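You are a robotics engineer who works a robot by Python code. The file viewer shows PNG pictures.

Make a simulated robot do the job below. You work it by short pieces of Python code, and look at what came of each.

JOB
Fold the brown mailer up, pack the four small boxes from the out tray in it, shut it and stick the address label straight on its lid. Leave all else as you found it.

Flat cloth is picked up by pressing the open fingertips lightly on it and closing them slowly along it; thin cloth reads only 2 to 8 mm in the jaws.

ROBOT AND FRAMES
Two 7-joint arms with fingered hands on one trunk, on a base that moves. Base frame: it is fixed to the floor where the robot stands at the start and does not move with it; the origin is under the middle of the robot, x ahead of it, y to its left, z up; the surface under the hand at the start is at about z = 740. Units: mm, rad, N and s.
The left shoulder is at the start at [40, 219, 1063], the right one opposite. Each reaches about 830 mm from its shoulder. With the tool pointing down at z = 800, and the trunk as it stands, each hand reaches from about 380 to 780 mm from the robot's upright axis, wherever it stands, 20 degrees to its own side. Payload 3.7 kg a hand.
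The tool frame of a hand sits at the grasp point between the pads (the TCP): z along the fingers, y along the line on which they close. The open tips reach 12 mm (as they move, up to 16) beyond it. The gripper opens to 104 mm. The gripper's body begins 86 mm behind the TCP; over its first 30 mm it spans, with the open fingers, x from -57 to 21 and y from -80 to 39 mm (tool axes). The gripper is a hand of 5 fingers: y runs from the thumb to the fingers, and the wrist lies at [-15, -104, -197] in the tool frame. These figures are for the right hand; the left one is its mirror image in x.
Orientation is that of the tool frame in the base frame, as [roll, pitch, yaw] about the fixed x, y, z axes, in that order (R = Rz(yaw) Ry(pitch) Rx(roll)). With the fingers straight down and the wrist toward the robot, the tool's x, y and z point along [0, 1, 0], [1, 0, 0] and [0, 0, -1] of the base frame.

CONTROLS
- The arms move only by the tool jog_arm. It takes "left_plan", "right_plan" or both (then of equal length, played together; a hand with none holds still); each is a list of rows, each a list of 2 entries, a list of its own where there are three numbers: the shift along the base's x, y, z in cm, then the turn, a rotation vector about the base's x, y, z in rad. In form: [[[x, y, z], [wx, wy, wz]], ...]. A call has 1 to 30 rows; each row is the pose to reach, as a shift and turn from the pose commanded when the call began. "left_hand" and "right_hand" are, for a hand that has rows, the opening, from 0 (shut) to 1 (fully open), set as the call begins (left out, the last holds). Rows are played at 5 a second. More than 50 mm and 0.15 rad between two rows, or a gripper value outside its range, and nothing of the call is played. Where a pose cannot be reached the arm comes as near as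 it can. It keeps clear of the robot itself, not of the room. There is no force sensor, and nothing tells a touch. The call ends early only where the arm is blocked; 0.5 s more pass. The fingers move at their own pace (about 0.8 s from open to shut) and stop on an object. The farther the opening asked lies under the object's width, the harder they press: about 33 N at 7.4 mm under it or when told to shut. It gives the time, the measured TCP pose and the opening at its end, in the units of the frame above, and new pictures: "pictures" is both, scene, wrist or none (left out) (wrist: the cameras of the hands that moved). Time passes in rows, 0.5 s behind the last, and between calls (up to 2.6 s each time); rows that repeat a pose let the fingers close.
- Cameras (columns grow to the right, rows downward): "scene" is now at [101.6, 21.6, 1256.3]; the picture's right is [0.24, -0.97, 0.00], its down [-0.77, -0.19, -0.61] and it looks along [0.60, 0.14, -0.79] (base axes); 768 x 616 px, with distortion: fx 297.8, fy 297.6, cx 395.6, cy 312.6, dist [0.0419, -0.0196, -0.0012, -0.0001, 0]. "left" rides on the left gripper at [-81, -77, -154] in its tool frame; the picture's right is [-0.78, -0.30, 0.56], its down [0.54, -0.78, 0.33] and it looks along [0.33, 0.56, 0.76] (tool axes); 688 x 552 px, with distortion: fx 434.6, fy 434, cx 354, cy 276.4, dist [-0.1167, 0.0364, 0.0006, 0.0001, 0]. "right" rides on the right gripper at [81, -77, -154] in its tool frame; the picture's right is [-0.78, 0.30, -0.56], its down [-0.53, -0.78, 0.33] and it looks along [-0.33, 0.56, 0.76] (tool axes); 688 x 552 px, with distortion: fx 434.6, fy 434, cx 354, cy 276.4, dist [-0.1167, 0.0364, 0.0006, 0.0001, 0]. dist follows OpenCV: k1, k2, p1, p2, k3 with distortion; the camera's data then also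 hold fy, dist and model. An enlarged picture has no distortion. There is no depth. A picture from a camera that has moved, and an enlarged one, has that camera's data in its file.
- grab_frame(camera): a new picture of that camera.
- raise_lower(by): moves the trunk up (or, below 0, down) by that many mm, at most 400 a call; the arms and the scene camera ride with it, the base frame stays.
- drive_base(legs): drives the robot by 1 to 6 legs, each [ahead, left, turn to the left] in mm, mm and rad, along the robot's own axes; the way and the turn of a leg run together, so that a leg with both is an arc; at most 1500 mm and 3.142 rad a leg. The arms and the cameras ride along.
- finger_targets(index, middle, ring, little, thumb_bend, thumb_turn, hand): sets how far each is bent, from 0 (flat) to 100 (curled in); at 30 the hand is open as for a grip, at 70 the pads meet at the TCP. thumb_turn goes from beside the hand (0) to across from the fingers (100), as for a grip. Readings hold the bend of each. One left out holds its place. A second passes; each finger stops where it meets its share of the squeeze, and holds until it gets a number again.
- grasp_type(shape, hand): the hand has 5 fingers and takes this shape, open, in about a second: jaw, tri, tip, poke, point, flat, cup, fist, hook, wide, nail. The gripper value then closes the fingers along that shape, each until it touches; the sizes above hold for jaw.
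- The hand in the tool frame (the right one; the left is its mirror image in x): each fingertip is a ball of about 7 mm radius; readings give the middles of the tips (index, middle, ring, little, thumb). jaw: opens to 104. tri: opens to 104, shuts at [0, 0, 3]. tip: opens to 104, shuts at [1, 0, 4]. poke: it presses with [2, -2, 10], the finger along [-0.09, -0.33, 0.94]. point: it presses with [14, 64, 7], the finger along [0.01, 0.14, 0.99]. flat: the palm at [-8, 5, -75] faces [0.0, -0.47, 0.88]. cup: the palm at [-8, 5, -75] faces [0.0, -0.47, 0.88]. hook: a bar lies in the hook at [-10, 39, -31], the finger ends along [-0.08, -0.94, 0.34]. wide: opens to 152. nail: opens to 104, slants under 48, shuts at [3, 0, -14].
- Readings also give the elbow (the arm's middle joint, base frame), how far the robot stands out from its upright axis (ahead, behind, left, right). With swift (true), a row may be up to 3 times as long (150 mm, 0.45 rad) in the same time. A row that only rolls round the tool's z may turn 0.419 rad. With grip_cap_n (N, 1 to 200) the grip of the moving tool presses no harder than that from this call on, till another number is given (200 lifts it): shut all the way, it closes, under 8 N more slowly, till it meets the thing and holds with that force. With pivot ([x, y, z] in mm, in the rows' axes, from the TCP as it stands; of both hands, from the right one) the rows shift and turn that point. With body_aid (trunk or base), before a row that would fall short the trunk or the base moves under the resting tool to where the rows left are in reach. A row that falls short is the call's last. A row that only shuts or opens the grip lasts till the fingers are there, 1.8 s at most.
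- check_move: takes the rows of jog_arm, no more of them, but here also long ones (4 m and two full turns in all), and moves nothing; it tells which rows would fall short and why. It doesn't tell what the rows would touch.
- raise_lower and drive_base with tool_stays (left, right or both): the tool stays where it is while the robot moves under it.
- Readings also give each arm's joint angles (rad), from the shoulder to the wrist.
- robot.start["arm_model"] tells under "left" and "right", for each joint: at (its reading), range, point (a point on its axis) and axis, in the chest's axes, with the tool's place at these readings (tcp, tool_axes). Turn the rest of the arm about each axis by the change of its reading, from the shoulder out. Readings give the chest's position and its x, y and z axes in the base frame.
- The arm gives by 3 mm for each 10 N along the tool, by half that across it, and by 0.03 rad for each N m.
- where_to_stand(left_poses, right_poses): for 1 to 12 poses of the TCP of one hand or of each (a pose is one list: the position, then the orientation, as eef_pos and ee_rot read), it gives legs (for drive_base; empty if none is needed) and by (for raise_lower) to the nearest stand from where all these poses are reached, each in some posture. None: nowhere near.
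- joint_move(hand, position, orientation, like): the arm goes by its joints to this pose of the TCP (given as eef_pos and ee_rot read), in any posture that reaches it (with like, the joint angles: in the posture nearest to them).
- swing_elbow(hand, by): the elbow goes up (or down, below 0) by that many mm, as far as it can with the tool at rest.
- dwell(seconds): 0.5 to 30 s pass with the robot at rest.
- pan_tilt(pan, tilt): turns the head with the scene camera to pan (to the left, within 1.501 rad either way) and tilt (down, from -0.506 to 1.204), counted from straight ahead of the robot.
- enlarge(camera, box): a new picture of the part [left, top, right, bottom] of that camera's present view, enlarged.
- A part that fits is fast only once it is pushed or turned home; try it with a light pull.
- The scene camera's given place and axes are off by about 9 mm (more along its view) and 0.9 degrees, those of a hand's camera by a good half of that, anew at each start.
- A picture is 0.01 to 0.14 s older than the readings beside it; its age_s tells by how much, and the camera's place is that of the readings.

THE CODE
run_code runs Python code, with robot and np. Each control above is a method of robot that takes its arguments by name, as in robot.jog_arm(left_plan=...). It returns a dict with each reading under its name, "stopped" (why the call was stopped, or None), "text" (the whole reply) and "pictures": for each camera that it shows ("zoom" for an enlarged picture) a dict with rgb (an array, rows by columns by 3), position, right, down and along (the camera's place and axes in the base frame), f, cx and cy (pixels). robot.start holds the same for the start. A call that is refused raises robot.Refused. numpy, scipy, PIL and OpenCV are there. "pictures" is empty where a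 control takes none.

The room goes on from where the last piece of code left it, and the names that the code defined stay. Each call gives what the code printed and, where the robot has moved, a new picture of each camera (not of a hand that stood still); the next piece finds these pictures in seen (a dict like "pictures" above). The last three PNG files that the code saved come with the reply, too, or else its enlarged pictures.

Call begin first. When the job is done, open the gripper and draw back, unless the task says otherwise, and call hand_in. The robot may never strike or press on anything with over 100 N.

Request:
begin()

```text
The code runs in /workdir/runs/start0.
time_s: 0.0
left_eef_pos: [344.2, 352.5, 1015.1]
left_ee_rot: [-3.141, 0.003, 1.569]
left_grip_width: 103.8
left_shape: jaw
left_bend: [30.0, 30.0, 30.0, 30.0, 30.0, 97.0]
left_fingertips: [[-6.3, 58.1, 3.9], [11.4, 59.1, 3.5], [28.5, 60.0, -0.3], [42.7, 56.4, -18.3], [0.8, -58.7, 2.3]]
left_joint angles: [0.119, 1.524, 0.553, 2.29, 1.557, -1.618, 0.695]
left_elbow: [56.3, 537.2, 1058.3]
right_eef_pos: [425.4, 0.7, 1013.0]
right_ee_rot: [-3.14, 0.002, 1.57]
right_grip_width: 103.6
right_shape: jaw
right_bend: [30.0, 30.0, 30.0, 30.0, 30.0, 97.0]
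right_fingertips: [[6.2, 58.3, 3.3], [-10.7, 59.6, 4.1], [-28.9, 59.6, -0.2], [-42.6, 56.2, -19.0], [0.6, -59.2, 1.5]]
right_joint angles: [1.759, 0.305, -1.255, 1.946, -1.93, 1.871, -1.625]
right_elbow: [342.3, -294.0, 1126.6]
trunk travel left (down, up): [-300.0, 171.0]
robot x, y, heading: [1.4, 1.0, 0.003]
stands out: [502.0, 399.0, 606.0, 358.0]
chest position: [0.8, 1.3, 1062.5]
chest axes: [[1.0, 0.0, -0.0008], [0.0, 1.0, -0.0017], [0.0008, 0.0017, 1.0]]
head pan, tilt: [0.237, 0.909]
at 0 s; pictures: scene, right, left
```

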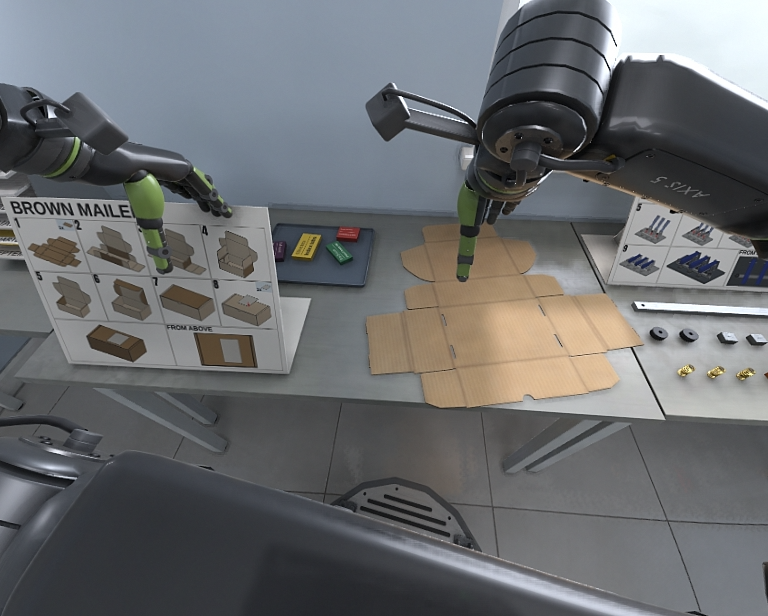

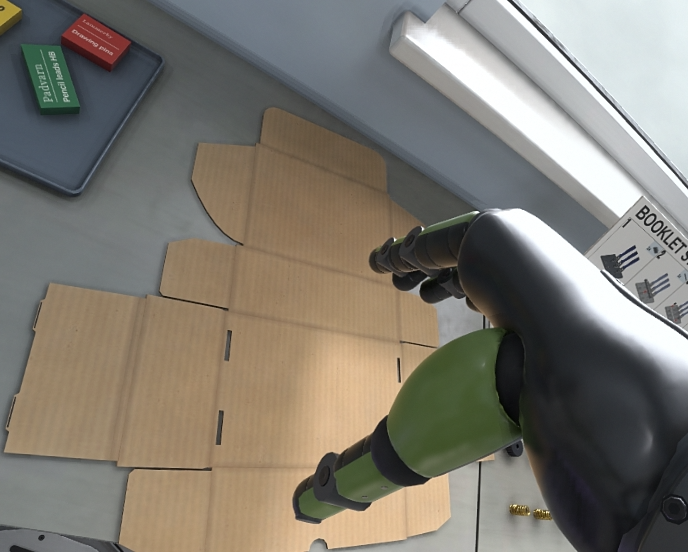

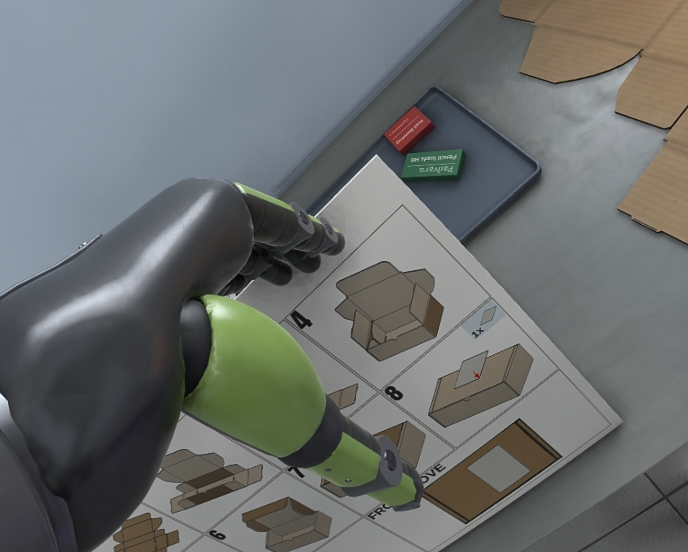

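```python
import time, json
from PIL import Image
print(robot.start.keys())
print(robot.start['arm_model'])
r=robot.enlarge(camera='scene', box=[0,180,320,390])
print(r['text'])
Image.fromarray(r['pictures']['zoom']['rgb']).save('a.png')
r=robot.enlarge(camera='scene', box=[340,200,680,430])
Image.fromarray(r['pictures']['zoom']['rgb']).save('b.png')
```

```text
dict_keys(['stopped', 'text', 'time_s', 'left_eef_pos', 'left_ee_rot', 'left_grip_width', 'left_shape', 'left_bend', 'left_fingertips', 'left_joint angles', 'left_elbow', 'right_eef_pos', 'right_ee_rot', 'right_grip_width', 'right_shape', 'right_bend', 'right_fingertips', 'right_joint angles', 'right_elbow', 'trunk travel left (down, up)', 'robot x, y, heading', 'stands out', 'chest position', 'chest axes', 'head pan, tilt', 'pictures', 'arm_model'])
{'left': {'at': [0.11868, 1.52315, 0.55292, 2.29022, 1.55631, -1.61722, 0.69412], 'range': [[-1.15192, 2.96706], [-0.40143, 2.56563], [-2.56563, 2.56563], [0.03491, 2.51327], [-2.86234, 2.86234], [-2.00713, 2.00713], [-3.00197, 3.00197]], 'point': [[39.1, 148.8, 0.9], [39.1, 217.3, 1.0], [39.7, 312.4, -3.3], [56.6, 534.7, -1.0], [121.8, 490.0, 53.2], [238.2, 362.5, 152.3], [271.3, 362.6, 108.4]], 'axis': [[0.0, -1.0, -0.0017], [0.9929, -0.0002, 0.1193], [-0.0057, -0.9989, 0.0456], [0.6228, -0.0392, -0.7814], [-0.5847, 0.6403, -0.4981], [-0.5107, -0.7676, -0.3872], [-0.6025, -0.0017, 0.7981]], 'slides': [False, False, False, False, False, False, False], 'tcp': [342.8, 348.0, -44.8], 'tool_axes': [[0.0002, 1.0, 0.0022], [1.0, -0.0002, 0.0008], [0.0008, 0.0022, -1.0]]}, 'right': {'at': [1.75929, 0.30596, -1.25542, 1.94674, -1.92981, 1.87064, -1.62543], 'range': [[-1.15192, 2.96706], [-0.40143, 2.56563], [-2.56563, 2.56563], [0.03491, 2.51327], [-2.86234, 2.86234], [-2.00713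, 2.00713], [-3.00197, 3.00197]], 'point': [[39.1, -152.4, 0.4], [39.1, -221.0, 0.2], [128.2, -249.6, 17.3], [340.6, -298.5, 64.2], [346.9, -208.1, 95.4], [319.7, -18.3, 149.0], [352.8, -18.2, 105.1]], 'axis': [[0.0, -1.0, -0.0017], [0.1882, 0.0017, -0.9821], [0.9365, -0.3015, 0.1789], [-0.2707, -0.2974, 0.9156], [-0.1366, 0.9533, 0.2693], [-0.797, 0.0557, -0.6014], [0.6024, 0.002, -0.7982]], 'slides': [False, False, False, False, False, False, False], 'tcp': [424.3, -2.8, -48.1], 'tool_axes': [[-0.0004, 1.0, 0.0022], [1.0, 0.0004, 0.0007], [0.0007, 0.0022, -1.0]]}}
2.42 times; it has an f, cx and cy of its own
at 0 s; pictures: a.png, b.png
```

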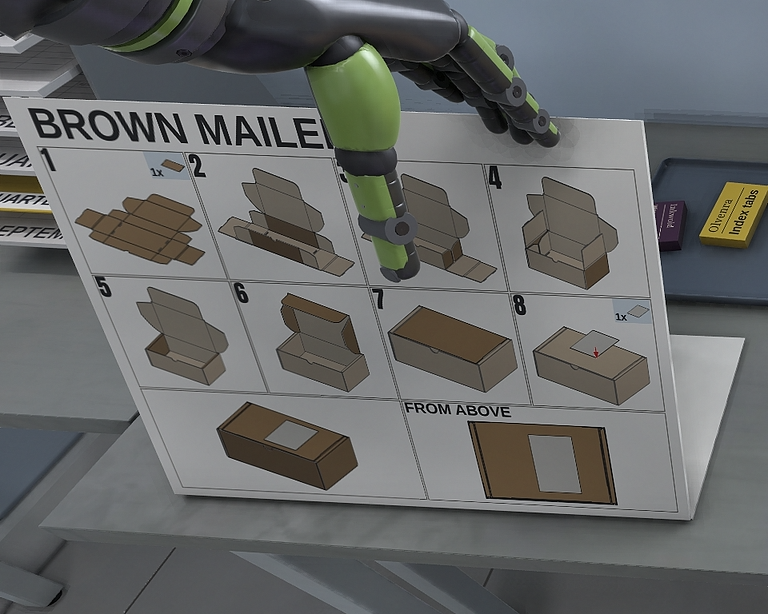

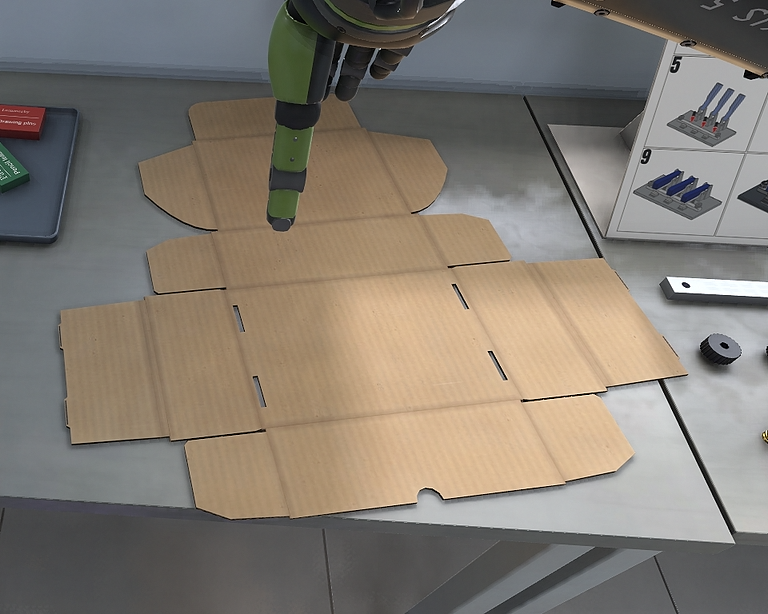

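```python
def zoom(cam, box, name):
    r=robot.enlarge(camera=cam, box=[int(b) for b in box])
    Image.fromarray(r['pictures']['zoom']['rgb']).save(name)
    return r['pictures']['zoom']
zoom('scene',[10,210,150,325],'a.png')
zoom('scene',[150,210,290,325],'b.png')
z=zoom('left',[300,230,560,440],'c.png')
print({k:v for k,v in z.items() if k!='rgb'})
print({k:v for k,v in robot.start['pictures']['scene'].items() if k!='rgb'})
```

```text
{'position': array([ 267.6,  271.3, 1168.6]), 'right': array([-0.297 , -0.7764, -0.5558]), 'down': array([-0.7765,  0.5351, -0.3326]), 'along': array([ 0.5557,  0.3328, -0.7619]), 'f': 1090.1, 'cx': 143.7, 'cy': 119.9, 'age_s': 0.034}
{'position': array([ 101.6,   21.6, 1256.3]), 'right': array([ 0.2352, -0.9719,  0.0015]), 'down': array([-0.7677, -0.1867, -0.613 ]), 'along': array([ 0.596 ,  0.1431, -0.7901]), 'f': 297.8, 'cx': 395.6, 'cy': 312.6, 'fy': 297.6, 'dist': array([ 0.0419, -0.0196, -0.0012, -0.0001,  0.    ]), 'model': 'radial', 'age_s': 0.033}
at 0 s; pictures: a.png, b.png, c.png
```

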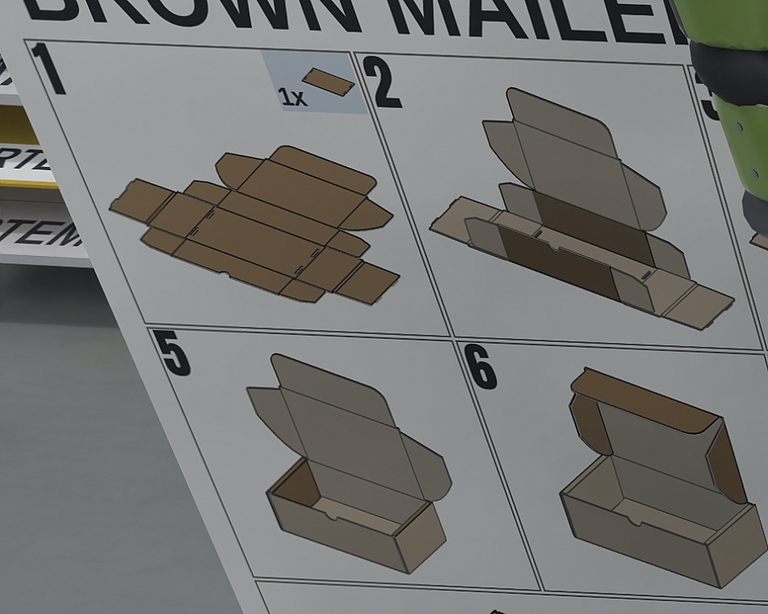

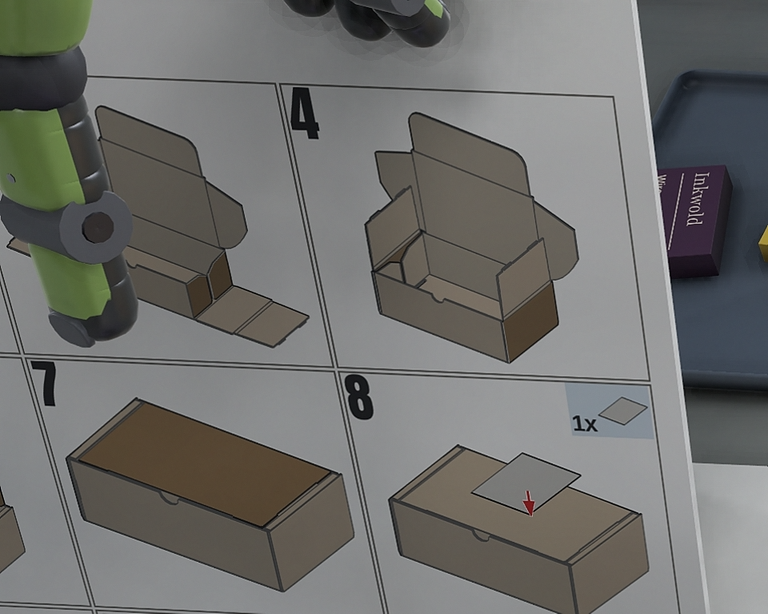

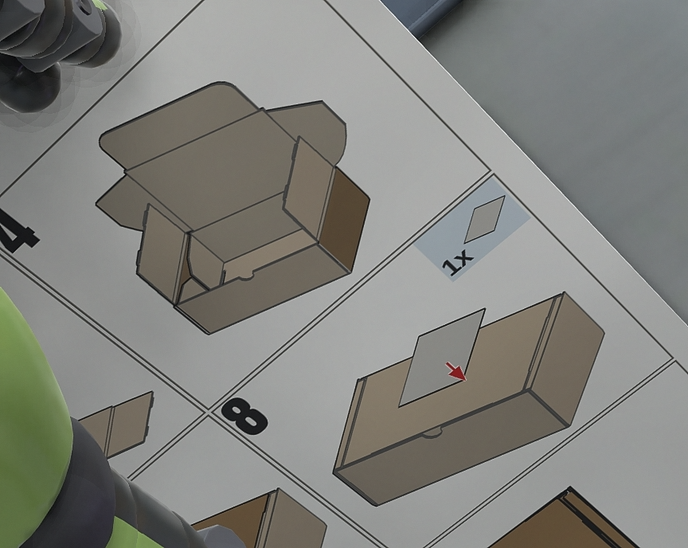

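```python
from scipy.spatial.transform import Rotation as Rot
import cv2
S={}  # last state
def upd(r):
    for k,v in r.items():
        if k not in('pictures','text'): S[k]=v
    return r
upd(robot.start)
r=upd(robot.jog_arm(left_plan=[[[-1,0,3],[0,0,0]],[[-2,0,6],[0,0,0]],[[-3,1,9],[0,0,0]],[[-4,2,12],[0,0,0]]]))
print(r['text'])
r=upd(robot.pan_tilt(pan=0.9,tilt=0.7)); Image.fromarray(r['pictures']['scene']['rgb']).save('a.png')
r=upd(robot.pan_tilt(pan=-0.7,tilt=0.7)); Image.fromarray(r['pictures']['scene']['rgb']).save('b.png')
r=upd(robot.pan_tilt(pan=0.3,tilt=0.8))
```

```text
time_s: 1.9
left_eef_pos: [304.4, 370.4, 1136.9]
left_ee_rot: [-3.14, 0.003, 1.569]
left_grip_width: 103.8
left_shape: jaw
left_bend: [30.0, 30.0, 30.0, 30.0, 30.0, 97.0]
left_fingertips: [[-6.3, 58.1, 3.9], [11.4, 59.1, 3.5], [28.5, 60.0, -0.3], [42.7, 56.4, -18.3], [0.8, -58.7, 2.3]]
left_joint angles: [0.274, 1.768, 0.677, 2.037, 1.874, -1.749, 0.593]
left_elbow: [35.7, 527.7, 1136.7]
right_eef_pos: [425.2, 0.6, 1013.2]
right_ee_rot: [-3.14, 0.002, 1.57]
right_grip_width: 103.6
right_shape: jaw
right_bend: [30.0, 30.0, 30.0, 30.0, 30.0, 97.0]
right_fingertips: [[6.2, 58.3, 3.3], [-10.7, 59.6, 4.1], [-28.9, 59.6, -0.2], [-42.6, 56.2, -19.0], [0.6, -59.2, 1.5]]
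right_joint angles: [1.759, 0.305, -1.255, 1.946, -1.929, 1.871, -1.627]
right_elbow: [342.3, -294.0, 1126.6]
left joints allow a turn about the tool's z of: [2.094, -1.92]
trunk travel left (down, up): [-300.0, 171.0]
robot x, y, heading: [1.4, 1.0, 0.003]
stands out: [502.0, 399.0, 601.0, 358.0]
chest position: [0.6, 1.3, 1062.5]
chest axes: [[1.0, 0.0, -0.0006], [0.0, 1.0, -0.0017], [0.0006, 0.0017, 1.0]]
head pan, tilt: [0.237, 0.909]
at 7 s; pictures: scene, left, a.png, b.png
```

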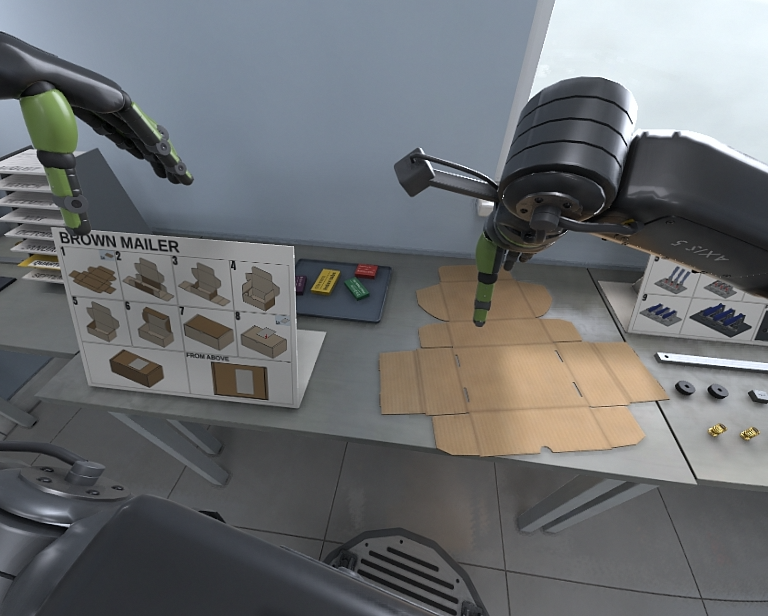

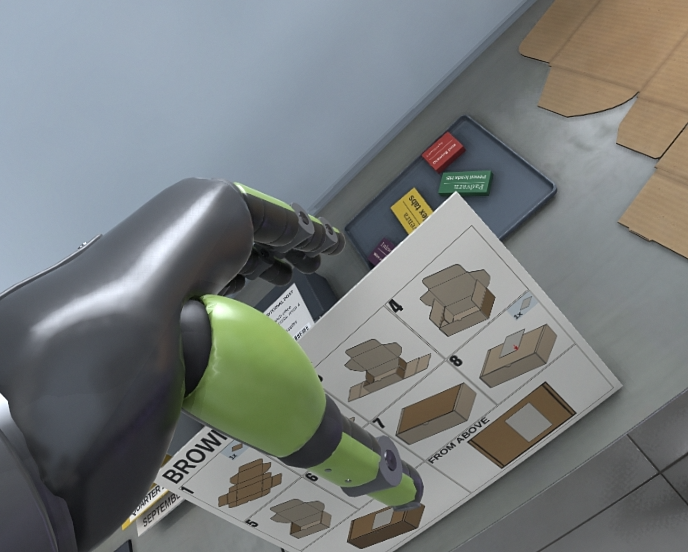

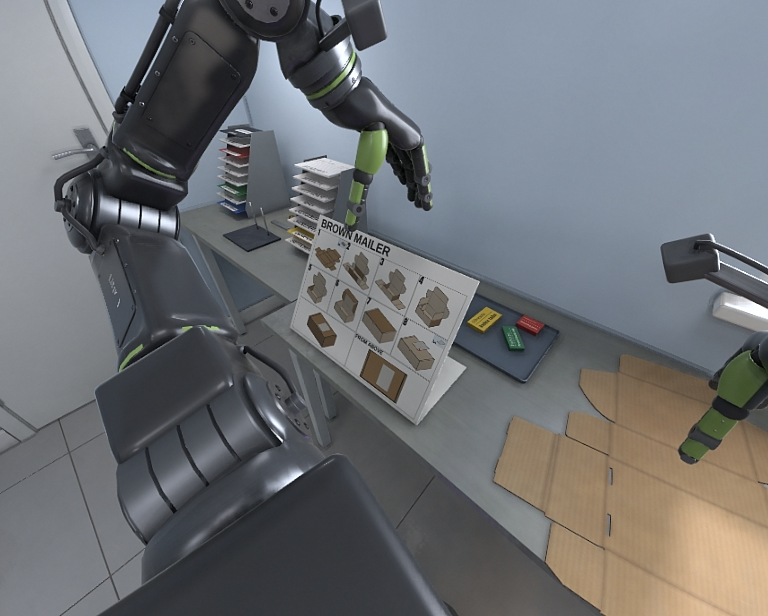

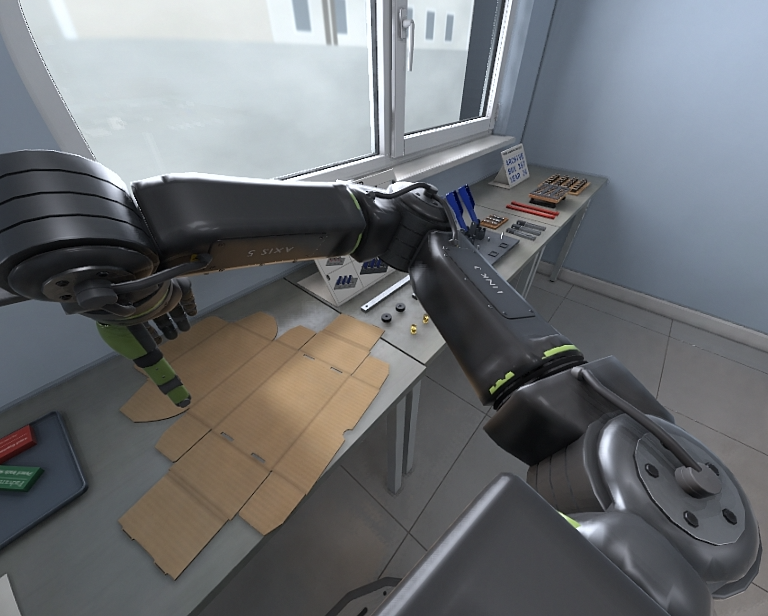

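```python
def Rm(rpy): return Rot.from_euler('xyz',rpy).as_matrix()
def pose(h): return np.array(S[h+'_eef_pos'],float), Rm(S[h+'_ee_rot'])
def Kd(p):
    K=np.array([[p['f'],0,p['cx']],[0,p.get('fy',p['f']),p['cy']],[0,0,1.]])
    d=np.array(p.get('dist',np.zeros(5)),float)
    return K,d
def camR(p): return np.array([p['right'],p['down'],p['along']],float).T
def ray(p,uv):
    K,d=Kd(p)
    n=cv2.undistortPointsIter(np.array(uv,float).reshape(-1,1,2),K,d,None,None,(3,50,1e-9)).reshape(-1,2)
    v=np.c_[n,np.ones(len(n))]@camR(p).T
    return v/np.linalg.norm(v,axis=1)[:,None]
def onz(p,uv,z=740):
    v=ray(p,uv); o=np.array(p['position'],float)
    return o+v*((z-o[2])/v[:,2])[:,None]
def proj(p,X):
    K,d=Kd(p); X=np.array(X,float).reshape(-1,3)
    c=(X-np.array(p['position']))@camR(p)
    uv,_=cv2.projectPoints(c,np.zeros(3),np.zeros(3),K,d)
    return uv.reshape(-1,2)
def tri(obs):
    A=np.zeros((3,3));b=np.zeros(3)
    for p,uv in obs:
        v=ray(p,[uv])[0];M=np.eye(3)-np.outer(v,v);A+=M;b+=M@np.array(p['position'])
    X=np.linalg.solve(A,b)
    res=[np.linalg.norm(np.cross(X-np.array(p['position']),ray(p,[uv])[0])) for p,uv in obs]
    return X,np.round(res,1)
np.set_printoptions(precision=1,suppress=True,linewidth=160)
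def grab(cam,name=None):
    r=robot.grab_frame(camera=cam); p=r['pictures'][cam]
    if name: Image.fromarray(p['rgb']).save(name)
    return p
P0=dict(seen)
r=upd(robot.jog_arm(left_plan=[[[3*i,2*i,0],[0,0,0]] for i in range(1,7)]))
print(S['left_eef_pos'],S['stopped'])
```

```text
[483.1, 490.7, 1137.2] None
at 9 s; pictures: scene, left
```

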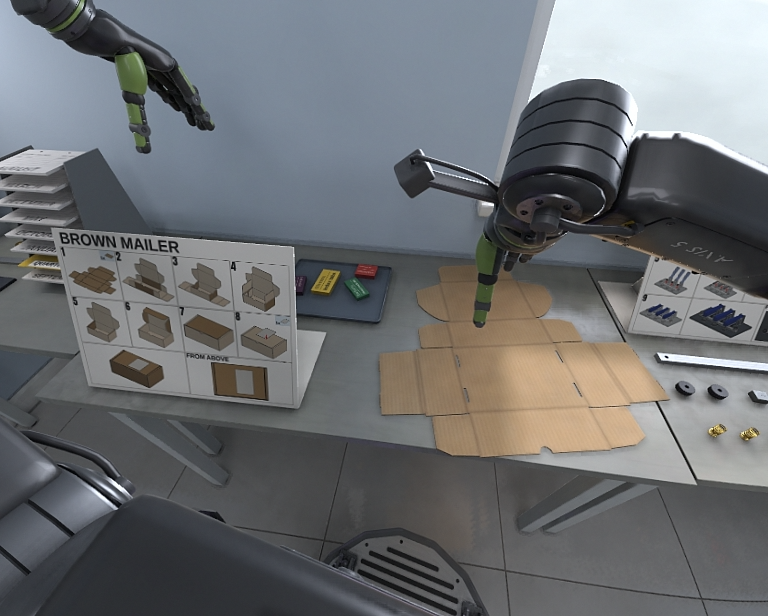

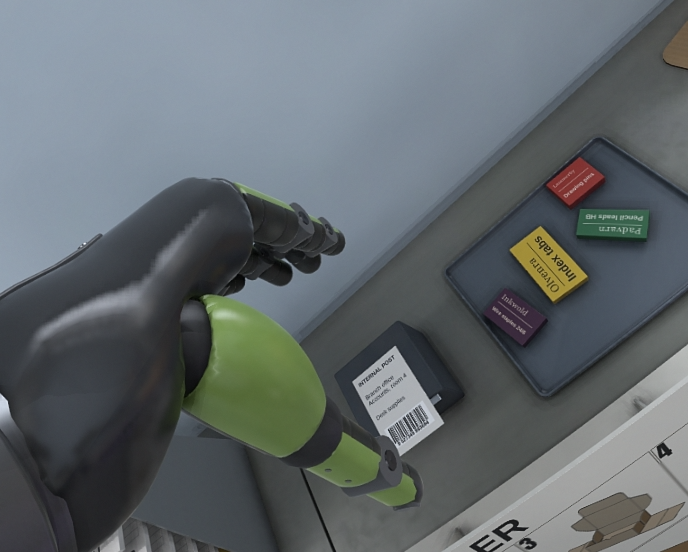

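```python
PL1=seen['left']
ZL1=zoom('left',[320,300,490,470],'a.png')
ZT1=zoom('left',[440,130,688,400],'b.png')
r=upd(robot.jog_arm(left_plan=[[[0,0,0],[0,0,0]]]+[[[-1.5*i,3*i,0],[0,0,0]] for i in range(1,5)],pictures='wrist'))
print(S['left_eef_pos'],S['stopped'])
```

```text
[422.9, 610.4, 1136.2] None
at 11 s; pictures: scene, left, a.png, b.png
```

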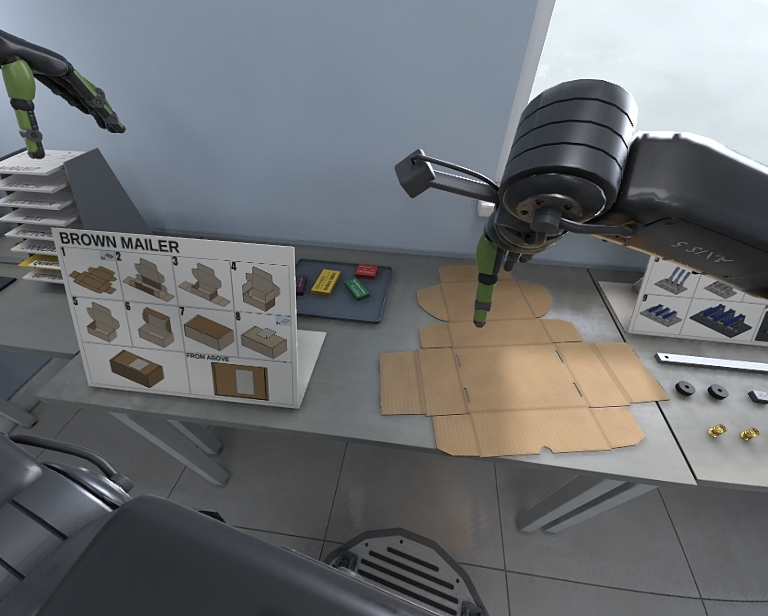

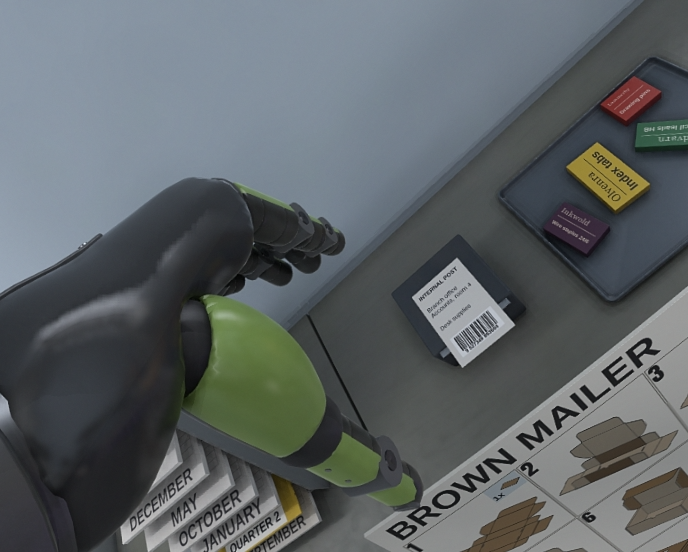

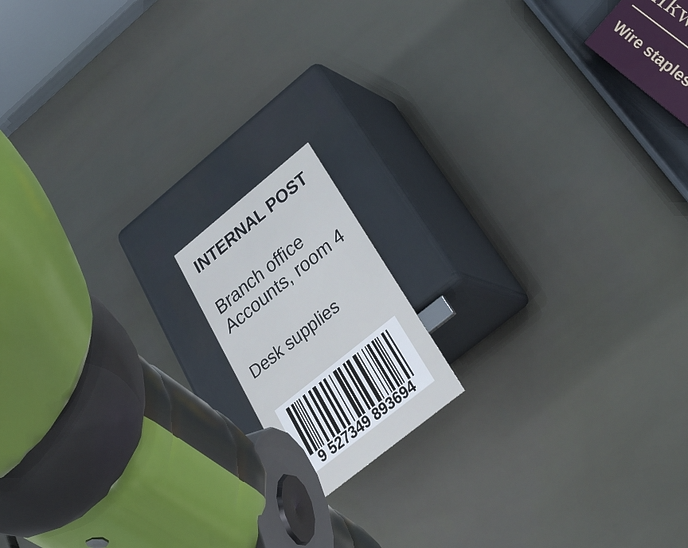

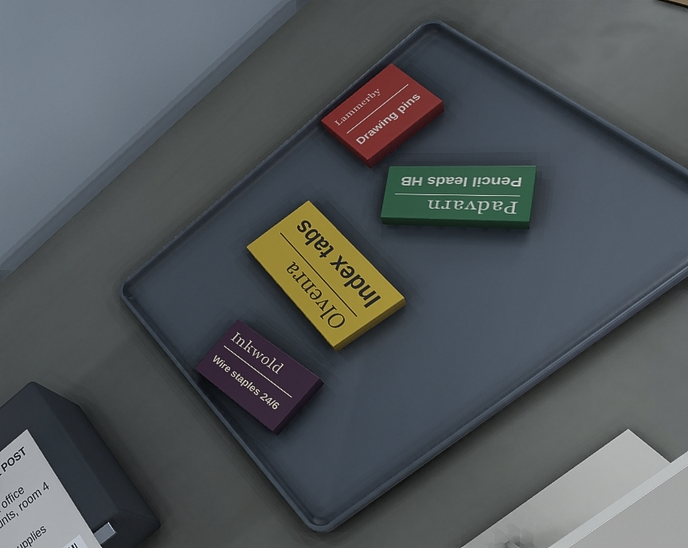

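```python
PL2=seen['left']
ZL2=zoom('left',[380,220,550,390],'a.png')
for n,a,b in [('label TR',(395,346),(458,258)),('label TL',(352,383),(411,297)),('label BR',(444,423),(515,324)),('disp TR',(398,321),(459,235)),('disp TL',(335,374),(392,294)),
   ('yellow a',(540,226),(598,142)),('yellow b',(587,276),(650,181)),('red',(581,157),(634,76))]:
    print(n,*tri([(PL1,a),(PL2,b)]))
sc=seen['scene']; s0=robot.start['pictures']['scene']; l0=robot.start['pictures']['left']; r0=robot.start['pictures']['right']
print('card TR',*tri([(sc,(295,246)),(l0,(377,156)),(P0['left'],(457,193))]))
print('card BR',*tri([(sc,(297,408)),(l0,(622,421)),(P0['left'],(622,386))]))
print('card TL',*tri([(sc,(51,228)),(PL2,(363,535))]))
print('card base back R',onz(sc,[(326,332)]), 'BL',onz(sc,[(89,386)]))
print('table edges',onz(sc,[(37,399),(695,483),(588,268),(300,256)]))
print('tray',onz(sc,[(391,267),(381,321),(299,315)],750))
```

```text
label TR [627.4 596.9 815. ] [1.6 1.6]
label TL [614.2 672.8 816. ] [0. 0.]
label BR [516.1 577.4 814.5] [0.8 0.8]
disp TR [657.7 581.7 810.7] [1.5 1.5]
disp TL [642.8 700.1 803.2] [1.4 1.4]
yellow a [693.  368.6 756.7] [1.8 1.8]
yellow b [600.5 360.  764.6] [0.7 0.7]
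red [752.6 272.5 749.3] [0.5 0.5]
card TR [451.3 304.6 997.3] [0.8 1.8 1.1]
card BR [297.5 275.9 753.7] [0.4 0.6 0.6]
card TL [370.3 721.9 997. ] [3.4 3.4]
card base back R [[487.6 315.3 740. ]] BL [[225.8 690.8 740. ]]
table edges [[ 174.7  758.6  740. ]
 [ 379.2 -377.9  740. ]
 [ 926.7 -289.   740. ]
 [ 735.6  523.9  740. ]]
tray [[754.5 243.4 750. ]
 [549.6 202.  750. ]
 [509.6 395.1 750. ]]
at 11 s; pictures: a.png
```

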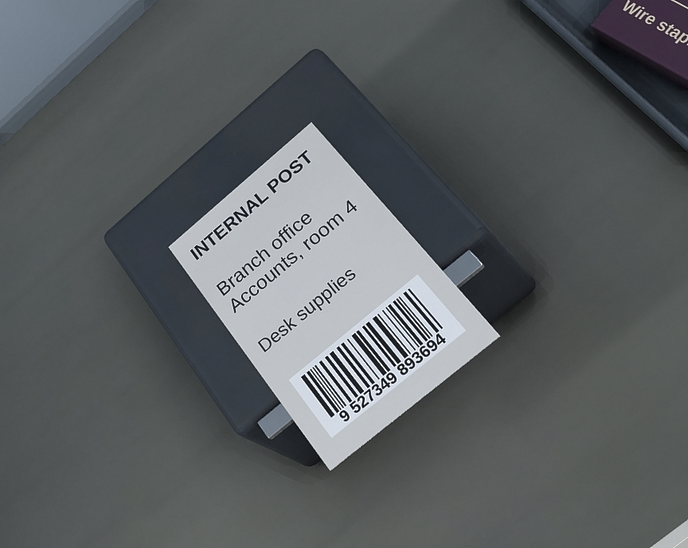

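```python
def ortho(p,x0,x1,y0,y1,z=743,s=1.2,grid=50,name=None,O=None,A=None):
    # picture up = +x, right = -y ; optional local frame (O,A)
    xs=np.arange(x1,x0,-1/s); ys=np.arange(y1,y0,-1/s)
    X,Y=np.meshgrid(xs,ys,indexing='ij')
    W=np.c_[X.ravel(),Y.ravel(),np.full(X.size,z)]
    if O is not None: W=W@A.T+O
    c=(W-np.array(p['position']))@camR(p)
    K,d=Kd(p); a=c[:,0]/c[:,2]; b=c[:,1]/c[:,2]; r2=a*a+b*b
    f=1+d[0]*r2+d[1]*r2*r2+d[4]*r2**3
    u=K[0,0]*(a*f+2*d[2]*a*b+d[3]*(r2+2*a*a))+K[0,2]; v=K[1,1]*(b*f+d[2]*(r2+2*b*b)+2*d[3]*a*b)+K[1,2]
    bad=(c[:,2]<=0)|(r2>3); u[bad]=-5; v[bad]=-5
    im=cv2.remap(np.ascontiguousarray(p['rgb']),u.reshape(X.shape).astype('f4'),v.reshape(X.shape).astype('f4'),cv2.INTER_CUBIC)
    if grid:
        ov=im.copy()
        for x in np.arange(np.ceil(x0/grid)*grid,x1,grid):
            i=int(round((x1-x)*s)); cv2.line(ov,(0,i),(im.shape[1],i),(0,255,255),1)
        for y in np.arange(np.ceil(y0/grid)*grid,y1,grid):
            j=int(round((y1-y)*s)); cv2.line(ov,(j,0),(j,im.shape[0]),(0,255,255),1)
        im=cv2.addWeighted(im,0.75,ov,0.25,0)
        for x in np.arange(np.ceil(x0/grid)*grid,x1,grid):
            cv2.putText(im,'%d'%x,(2,int(round((x1-x)*s))-2),0,0.4,(255,255,0),1)
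        for y in np.arange(np.ceil(y0/grid)*grid,y1,grid):
            cv2.putText(im,'%d'%y,(int(round((y1-y)*s))+2,12),0,0.4,(255,255,0),1)
    if name: Image.fromarray(im).save(name)
    return im
print(robot.check_move(right_plan=[[[-5,-30,5],[0,0,0]]])['text'])
r=upd(robot.jog_arm(right_plan=[[[-0.5*i,-3*i,0.7*i],[0,0,0]] for i in range(1,11)],left_plan=[[[-0.5*i,-1.5*i,0],[0,0,0]] for i in range(1,11)]))
print(S['right_eef_pos'],S['stopped'])
r=upd(robot.pan_tilt(pan=0.0,tilt=0.85))
PS1=r['pictures']['scene']
ZS1=zoom('scene',[250,200,600,480],'a.png')
ortho(ZS1,300,900,-400,250,s=1.5,name='b.png');
```

```text
every row is in reach
right fingertips at the last pose, as now bent (base frame): [[433.0, -294.0, 1061.0], [434.0, -311.0, 1060.0], [434.0, -328.0, 1064.0], [432.0, -343.0, 1083.0], [316.0, -300.0, 1062.0]]
[375.1, -298.6, 1084.1] None
at 15 s; pictures: scene, right, left, a.png, b.png
```

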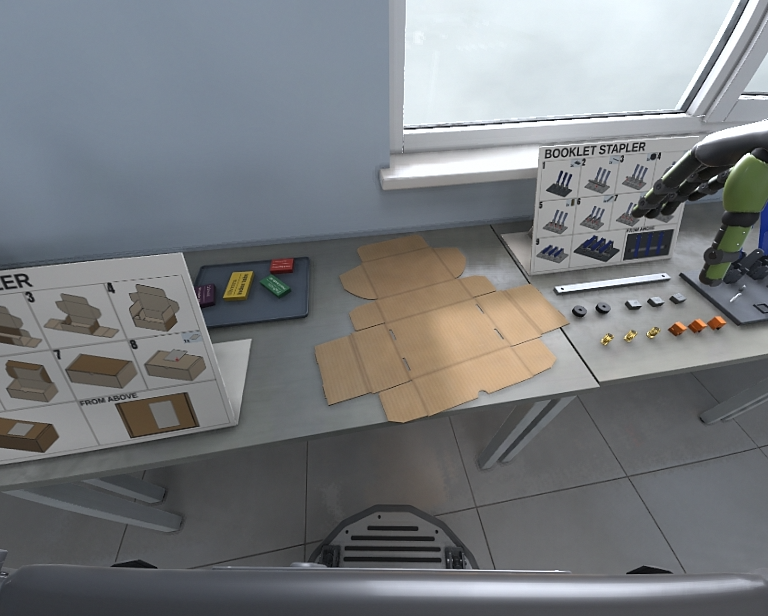

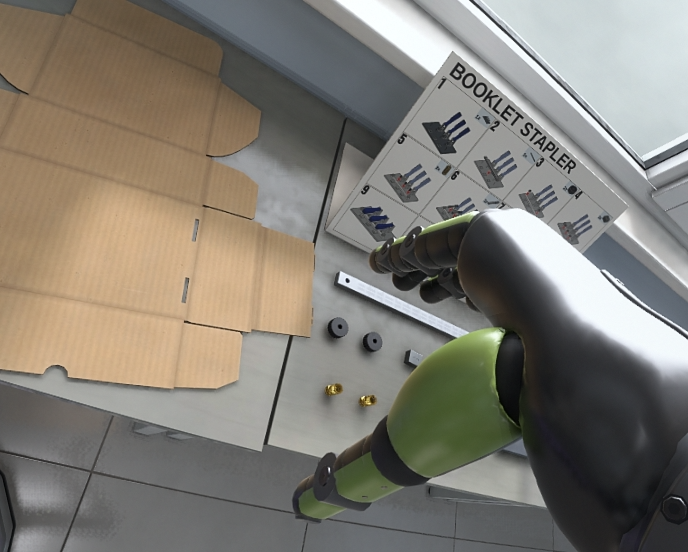

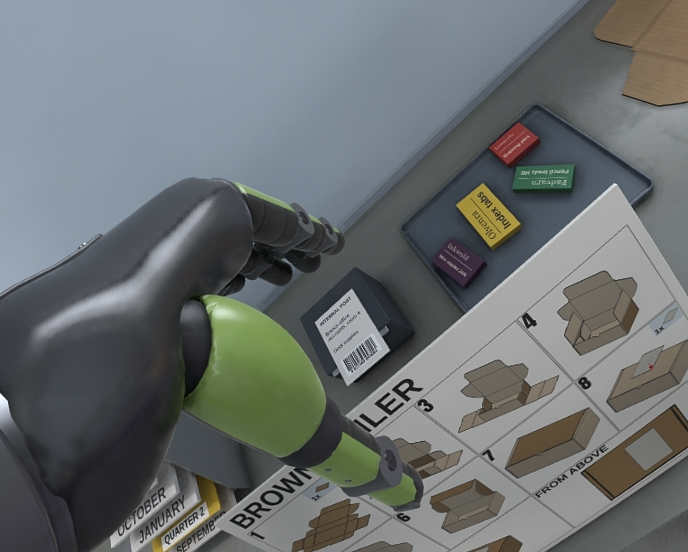

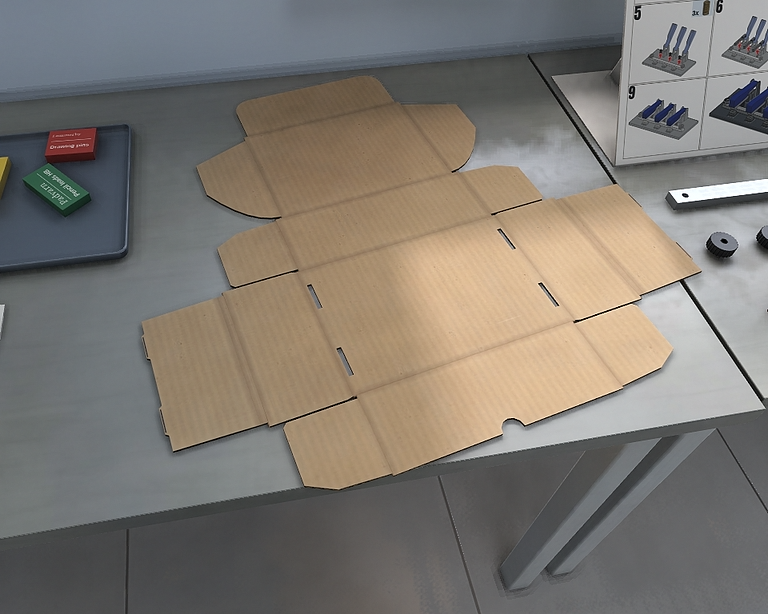

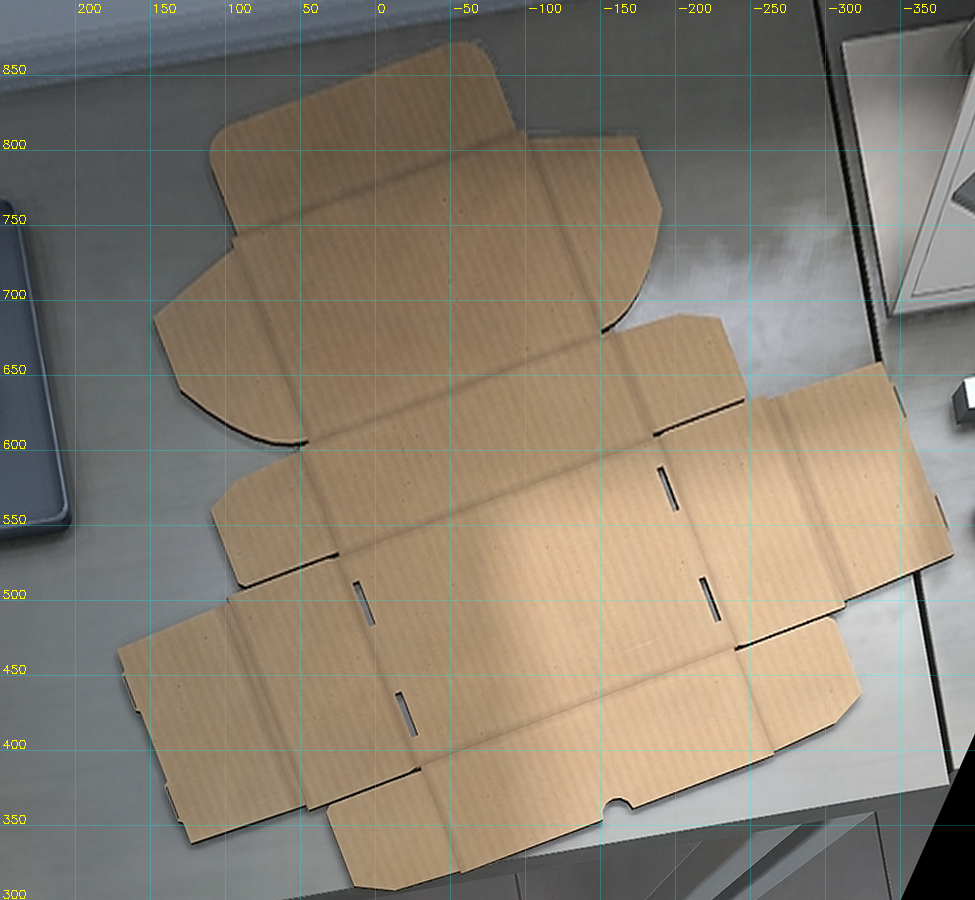

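```python
lib=r'''
import numpy as np, cv2, time
from PIL import Image
from scipy.spatial.transform import Rotation as Rot, Slerp
from scipy.optimize import least_squares
AM=robot.start['arm_model']
def chest():
    return np.array(S['chest position'],float), np.array(S['chest axes'],float).T
def fk_chest(h,q):
    m=AM[h]; R=np.eye(3); t=np.zeros(3); pts=[]; axs=[]
    for i in range(7):
        p=R@np.array(m['point'][i])+t; a=R@np.array(m['axis'][i]); a/=np.linalg.norm(a)
        pts.append(p); axs.append(a)
        Ri=Rot.from_rotvec(a*(q[i]-m['at'][i])).as_matrix()
        R=Ri@R; t=Ri@(t-p)+p
    return R@np.array(m['tcp'])+t, R@np.array(m['tool_axes']).T, np.array(pts), np.array(axs)
def fk(h,q,ch=None):
    c,A=ch if ch is not None else chest()
    p,R,pts,axs=fk_chest(h,q)
    return A@p+c, A@R, pts@A.T+c, axs@A.T
CMD={}
def sync(h=None):
    for k in ([h] if h else ['left','right']): CMD[k]=pose(k)
def rows_for(h,wps):
    p0,R0=CMD[h]
    return [[list(map(float,(np.array(p)-p0)/10)), list(map(float,Rot.from_matrix(R@R0.T).as_rotvec()))] for p,R in wps]
def nsteps(a,b,v,w):
    d=np.linalg.norm(np.array(b[0])-a[0]); an=Rot.from_matrix(b[1]@a[1].T).magnitude()
    return max(1,int(np.ceil(max(d/v,an/w)-1e-6)))
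def lerp(a,b,n):
    rv=Rot.from_matrix(b[1]@a[1].T).as_rotvec()
    return [(np.array(a[0])+(np.array(b[0])-a[0])*i/n, Rot.from_rotvec(rv*i/n).as_matrix()@a[1]) for i in range(1,n+1)]
def dense(h,keys,v=35,w=0.12,start=None):
    cur=start or CMD[h]; out=[]
    for k in keys:
        k=(np.array(k[0],float), cur[1] if k[1] is None else k[1])
        out+=lerp(cur,k,nsteps(cur,k,v,w)); cur=k
    return out
def play(L=None,R=None,lg=None,rg=None,quiet=False,**kw):
    n=max(len(L or []),len(R or []))
    if L: L=L+[L[-1]]*(n-len(L))
    if R: R=R+[R[-1]]*(n-len(R))
    for i in range(0,n,30):
        a=dict(kw)
        if L:
            a['left_plan']=rows_for('left',L[i:i+30])
            if lg is not None and i==0: a['left_hand']=lg
        if R:
            a['right_plan']=rows_for('right',R[i:i+30])
            if rg is not None and i==0: a['right_hand']=rg
        r=upd(robot.jog_arm(**a))
        if r['stopped']:
            print('STOPPED:',r['stopped']); print(r['text'][:600])
            if L: sync('left')
            if R: sync('right')
            raise RuntimeError('stopped')
        if L: CMD['left']=L[i:i+30][-1]
        if R: CMD['right']=R[i:i+30][-1]
    if not quiet:
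        for h,x in (('left',L),('right',R)):
            if x: rep(h)
    return r
def rep(h):
    p,R=pose(h); print(h,'at',p,'err',p-CMD[h][0],'rot err deg',np.degrees(Rot.from_matrix(R@CMD[h][1].T).as_rotvec()),'w',S[h+'_grip_width'],'elbow',np.round(S[h+'_elbow']))
def go(h,keys,v=35,w=0.12,g=None,**kw):
    d=dense(h,keys,v,w)
    return play(L=d,lg=g,**kw) if h=='left' else play(R=d,rg=g,**kw)
def chk(h,keys):
    r=robot.check_move(**{h+'_plan':rows_for(h,[(k[0],k[1]) for k in keys])}); return r['text']
def Rz(d): return Rot.from_euler('z',d,degrees=True).as_matrix()
def Ry(d): return Rot.from_euler('y',d,degrees=True).as_matrix()
def Rx(d): return Rot.from_euler('x',d,degrees=True).as_matrix()
RD=np.array([[0,1,0],[1,0,0],[0,0,-1.]]).T
'''
open('lib1.py','w').write(lib); exec(lib)
sync()
for h in ('left','right'):
    p,R,pts,_=fk(h,S[h+'_joint angles']); print(h,p-pose(h)[0],pts[3],S[h+'_elbow'],pts[5])
print(robot.where_to_stand(right_poses=[[500,-100,800,-3.14,0,1.57]])['text'])
```

```text
left [-1.7 -0.4  2. ] [  46.1  525.4 1148.9] [50.0, 525.9, 1147.9] [ 267.   474.7 1335.3]
right [-1.4 -1.3 -0. ] [ 139.4 -516.2 1112.4] [144.6, -518.6, 1112.2] [ 269.6 -314.6 1281.4]
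legs: []
by: 0.0
at 15 s; pictures: scene
```

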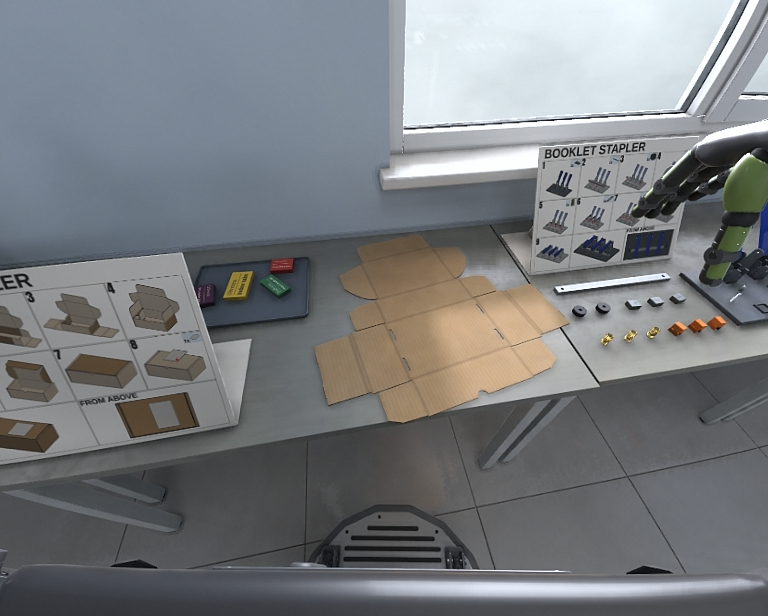

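```python
print('leg feet',onz(PS1,[(485,468),(497,462),(178,528),(160,500),(705,422)],0))
for z in (100,200,300): print(z,onz(PS1,[(410,505),(340,522),(470,532),(310,560)],z))
CAL=[]
def view_R(h,look_from,look_at,yawhint):
    pass
keysR=[((400,-200,1000),RD),((380,-120,960),Rz(20)@RD),((480,-170,960),Rz(-25)@RD),((470,-50,940),Rz(35)@RD),((380,-80,900),RD),((560,-130,960),Rz(10)@RD)]
print(chk('right',keysR))
```

```text
leg feet [[  419.9  -342.3     0. ]
 [  441.4  -393.      0. ]
 [  235.3   740.      0. ]
 [  317.4   843.2     0. ]
 [  602.7 -1296.2     0. ]]
100 [[ 283.9  -46.9  100. ]
 [ 238.6  177.   100. ]
 [ 214.  -231.8  100. ]
 [ 146.9  254.1  100. ]]
200 [[ 268.6  -42.8  200. ]
 [ 227.3  161.8  200. ]
 [ 204.8 -211.8  200. ]
 [ 143.4  232.3  200. ]]
300 [[ 253.4  -38.7  300. ]
 [ 215.9  146.6  300. ]
 [ 195.6 -191.8  300. ]
 [ 140.   210.5  300. ]]
every row is in reach
right fingertips at the last pose, as now bent (base frame): [[616.0, -116.0, 957.0], [620.0, -133.0, 956.0], [623.0, -149.0, 960.0], [624.0, -164.0, 979.0], [502.0, -142.0, 958.0]]
at 15 s; pictures: scene
```

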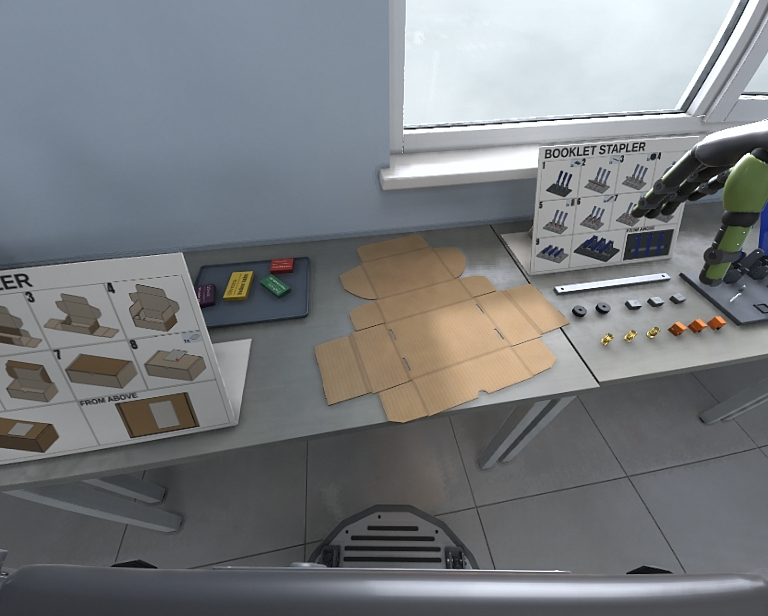

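```python
for k in keysR:
    go('right',[k]); p=grab('right'); CAL.append(('right',p,pose('right')))
def sheet(ims,cols,name,sc=0.6):
    ims=[cv2.resize(np.ascontiguousarray(i),None,fx=sc,fy=sc,interpolation=cv2.INTER_AREA) for i in ims]
    H=max(i.shape[0] for i in ims); W=max(i.shape[1] for i in ims)
    ims=[np.pad(i,((0,H-i.shape[0]),(0,W-i.shape[1]),(0,0))) for i in ims]
    while len(ims)%cols: ims.append(np.zeros_like(ims[0]))
    Image.fromarray(np.vstack([np.hstack(ims[i:i+cols]) for i in range(0,len(ims),cols)])).save(name)
sheet([c[1]['rgb'] for c in CAL],3,'a.png')
```

```text
right at [ 400.8 -200.8  998.6] err [ 0.8 -0.8 -1.4] rot err deg [-0.2  0.1 -0. ] w 103.9 elbow [ 209. -483. 1112.]
right at [ 378.7 -122.9  961.3] err [-1.3 -2.9  1.3] rot err deg [0.  0.2 0.2] w 103.9 elbow [ 246. -461. 1099.]
right at [ 480.1 -173.6  960.1] err [ 0.1 -3.6  0.1] rot err deg [0.1 0.  0.2] w 103.9 elbow [ 284. -418. 1111.]
right at [470.3 -52.  939.9] err [ 0.3 -2.  -0.1] rot err deg [ 0.  -0.2  0. ] w 103.9 elbow [ 299. -401. 1086.]
right at [379.3 -82.4 900. ] err [-0.7 -2.4  0. ] rot err deg [-0.1 -0.3  0.1] w 103.9 elbow [ 305. -392. 1085.]
right at [ 560.2 -131.9  959.3] err [ 0.2 -1.9 -0.7] rot err deg [ 0.2 -0.2  0.2] w 103.9 elbow [ 294. -404. 1094.]
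at 27 s; pictures: scene, right, a.png
```

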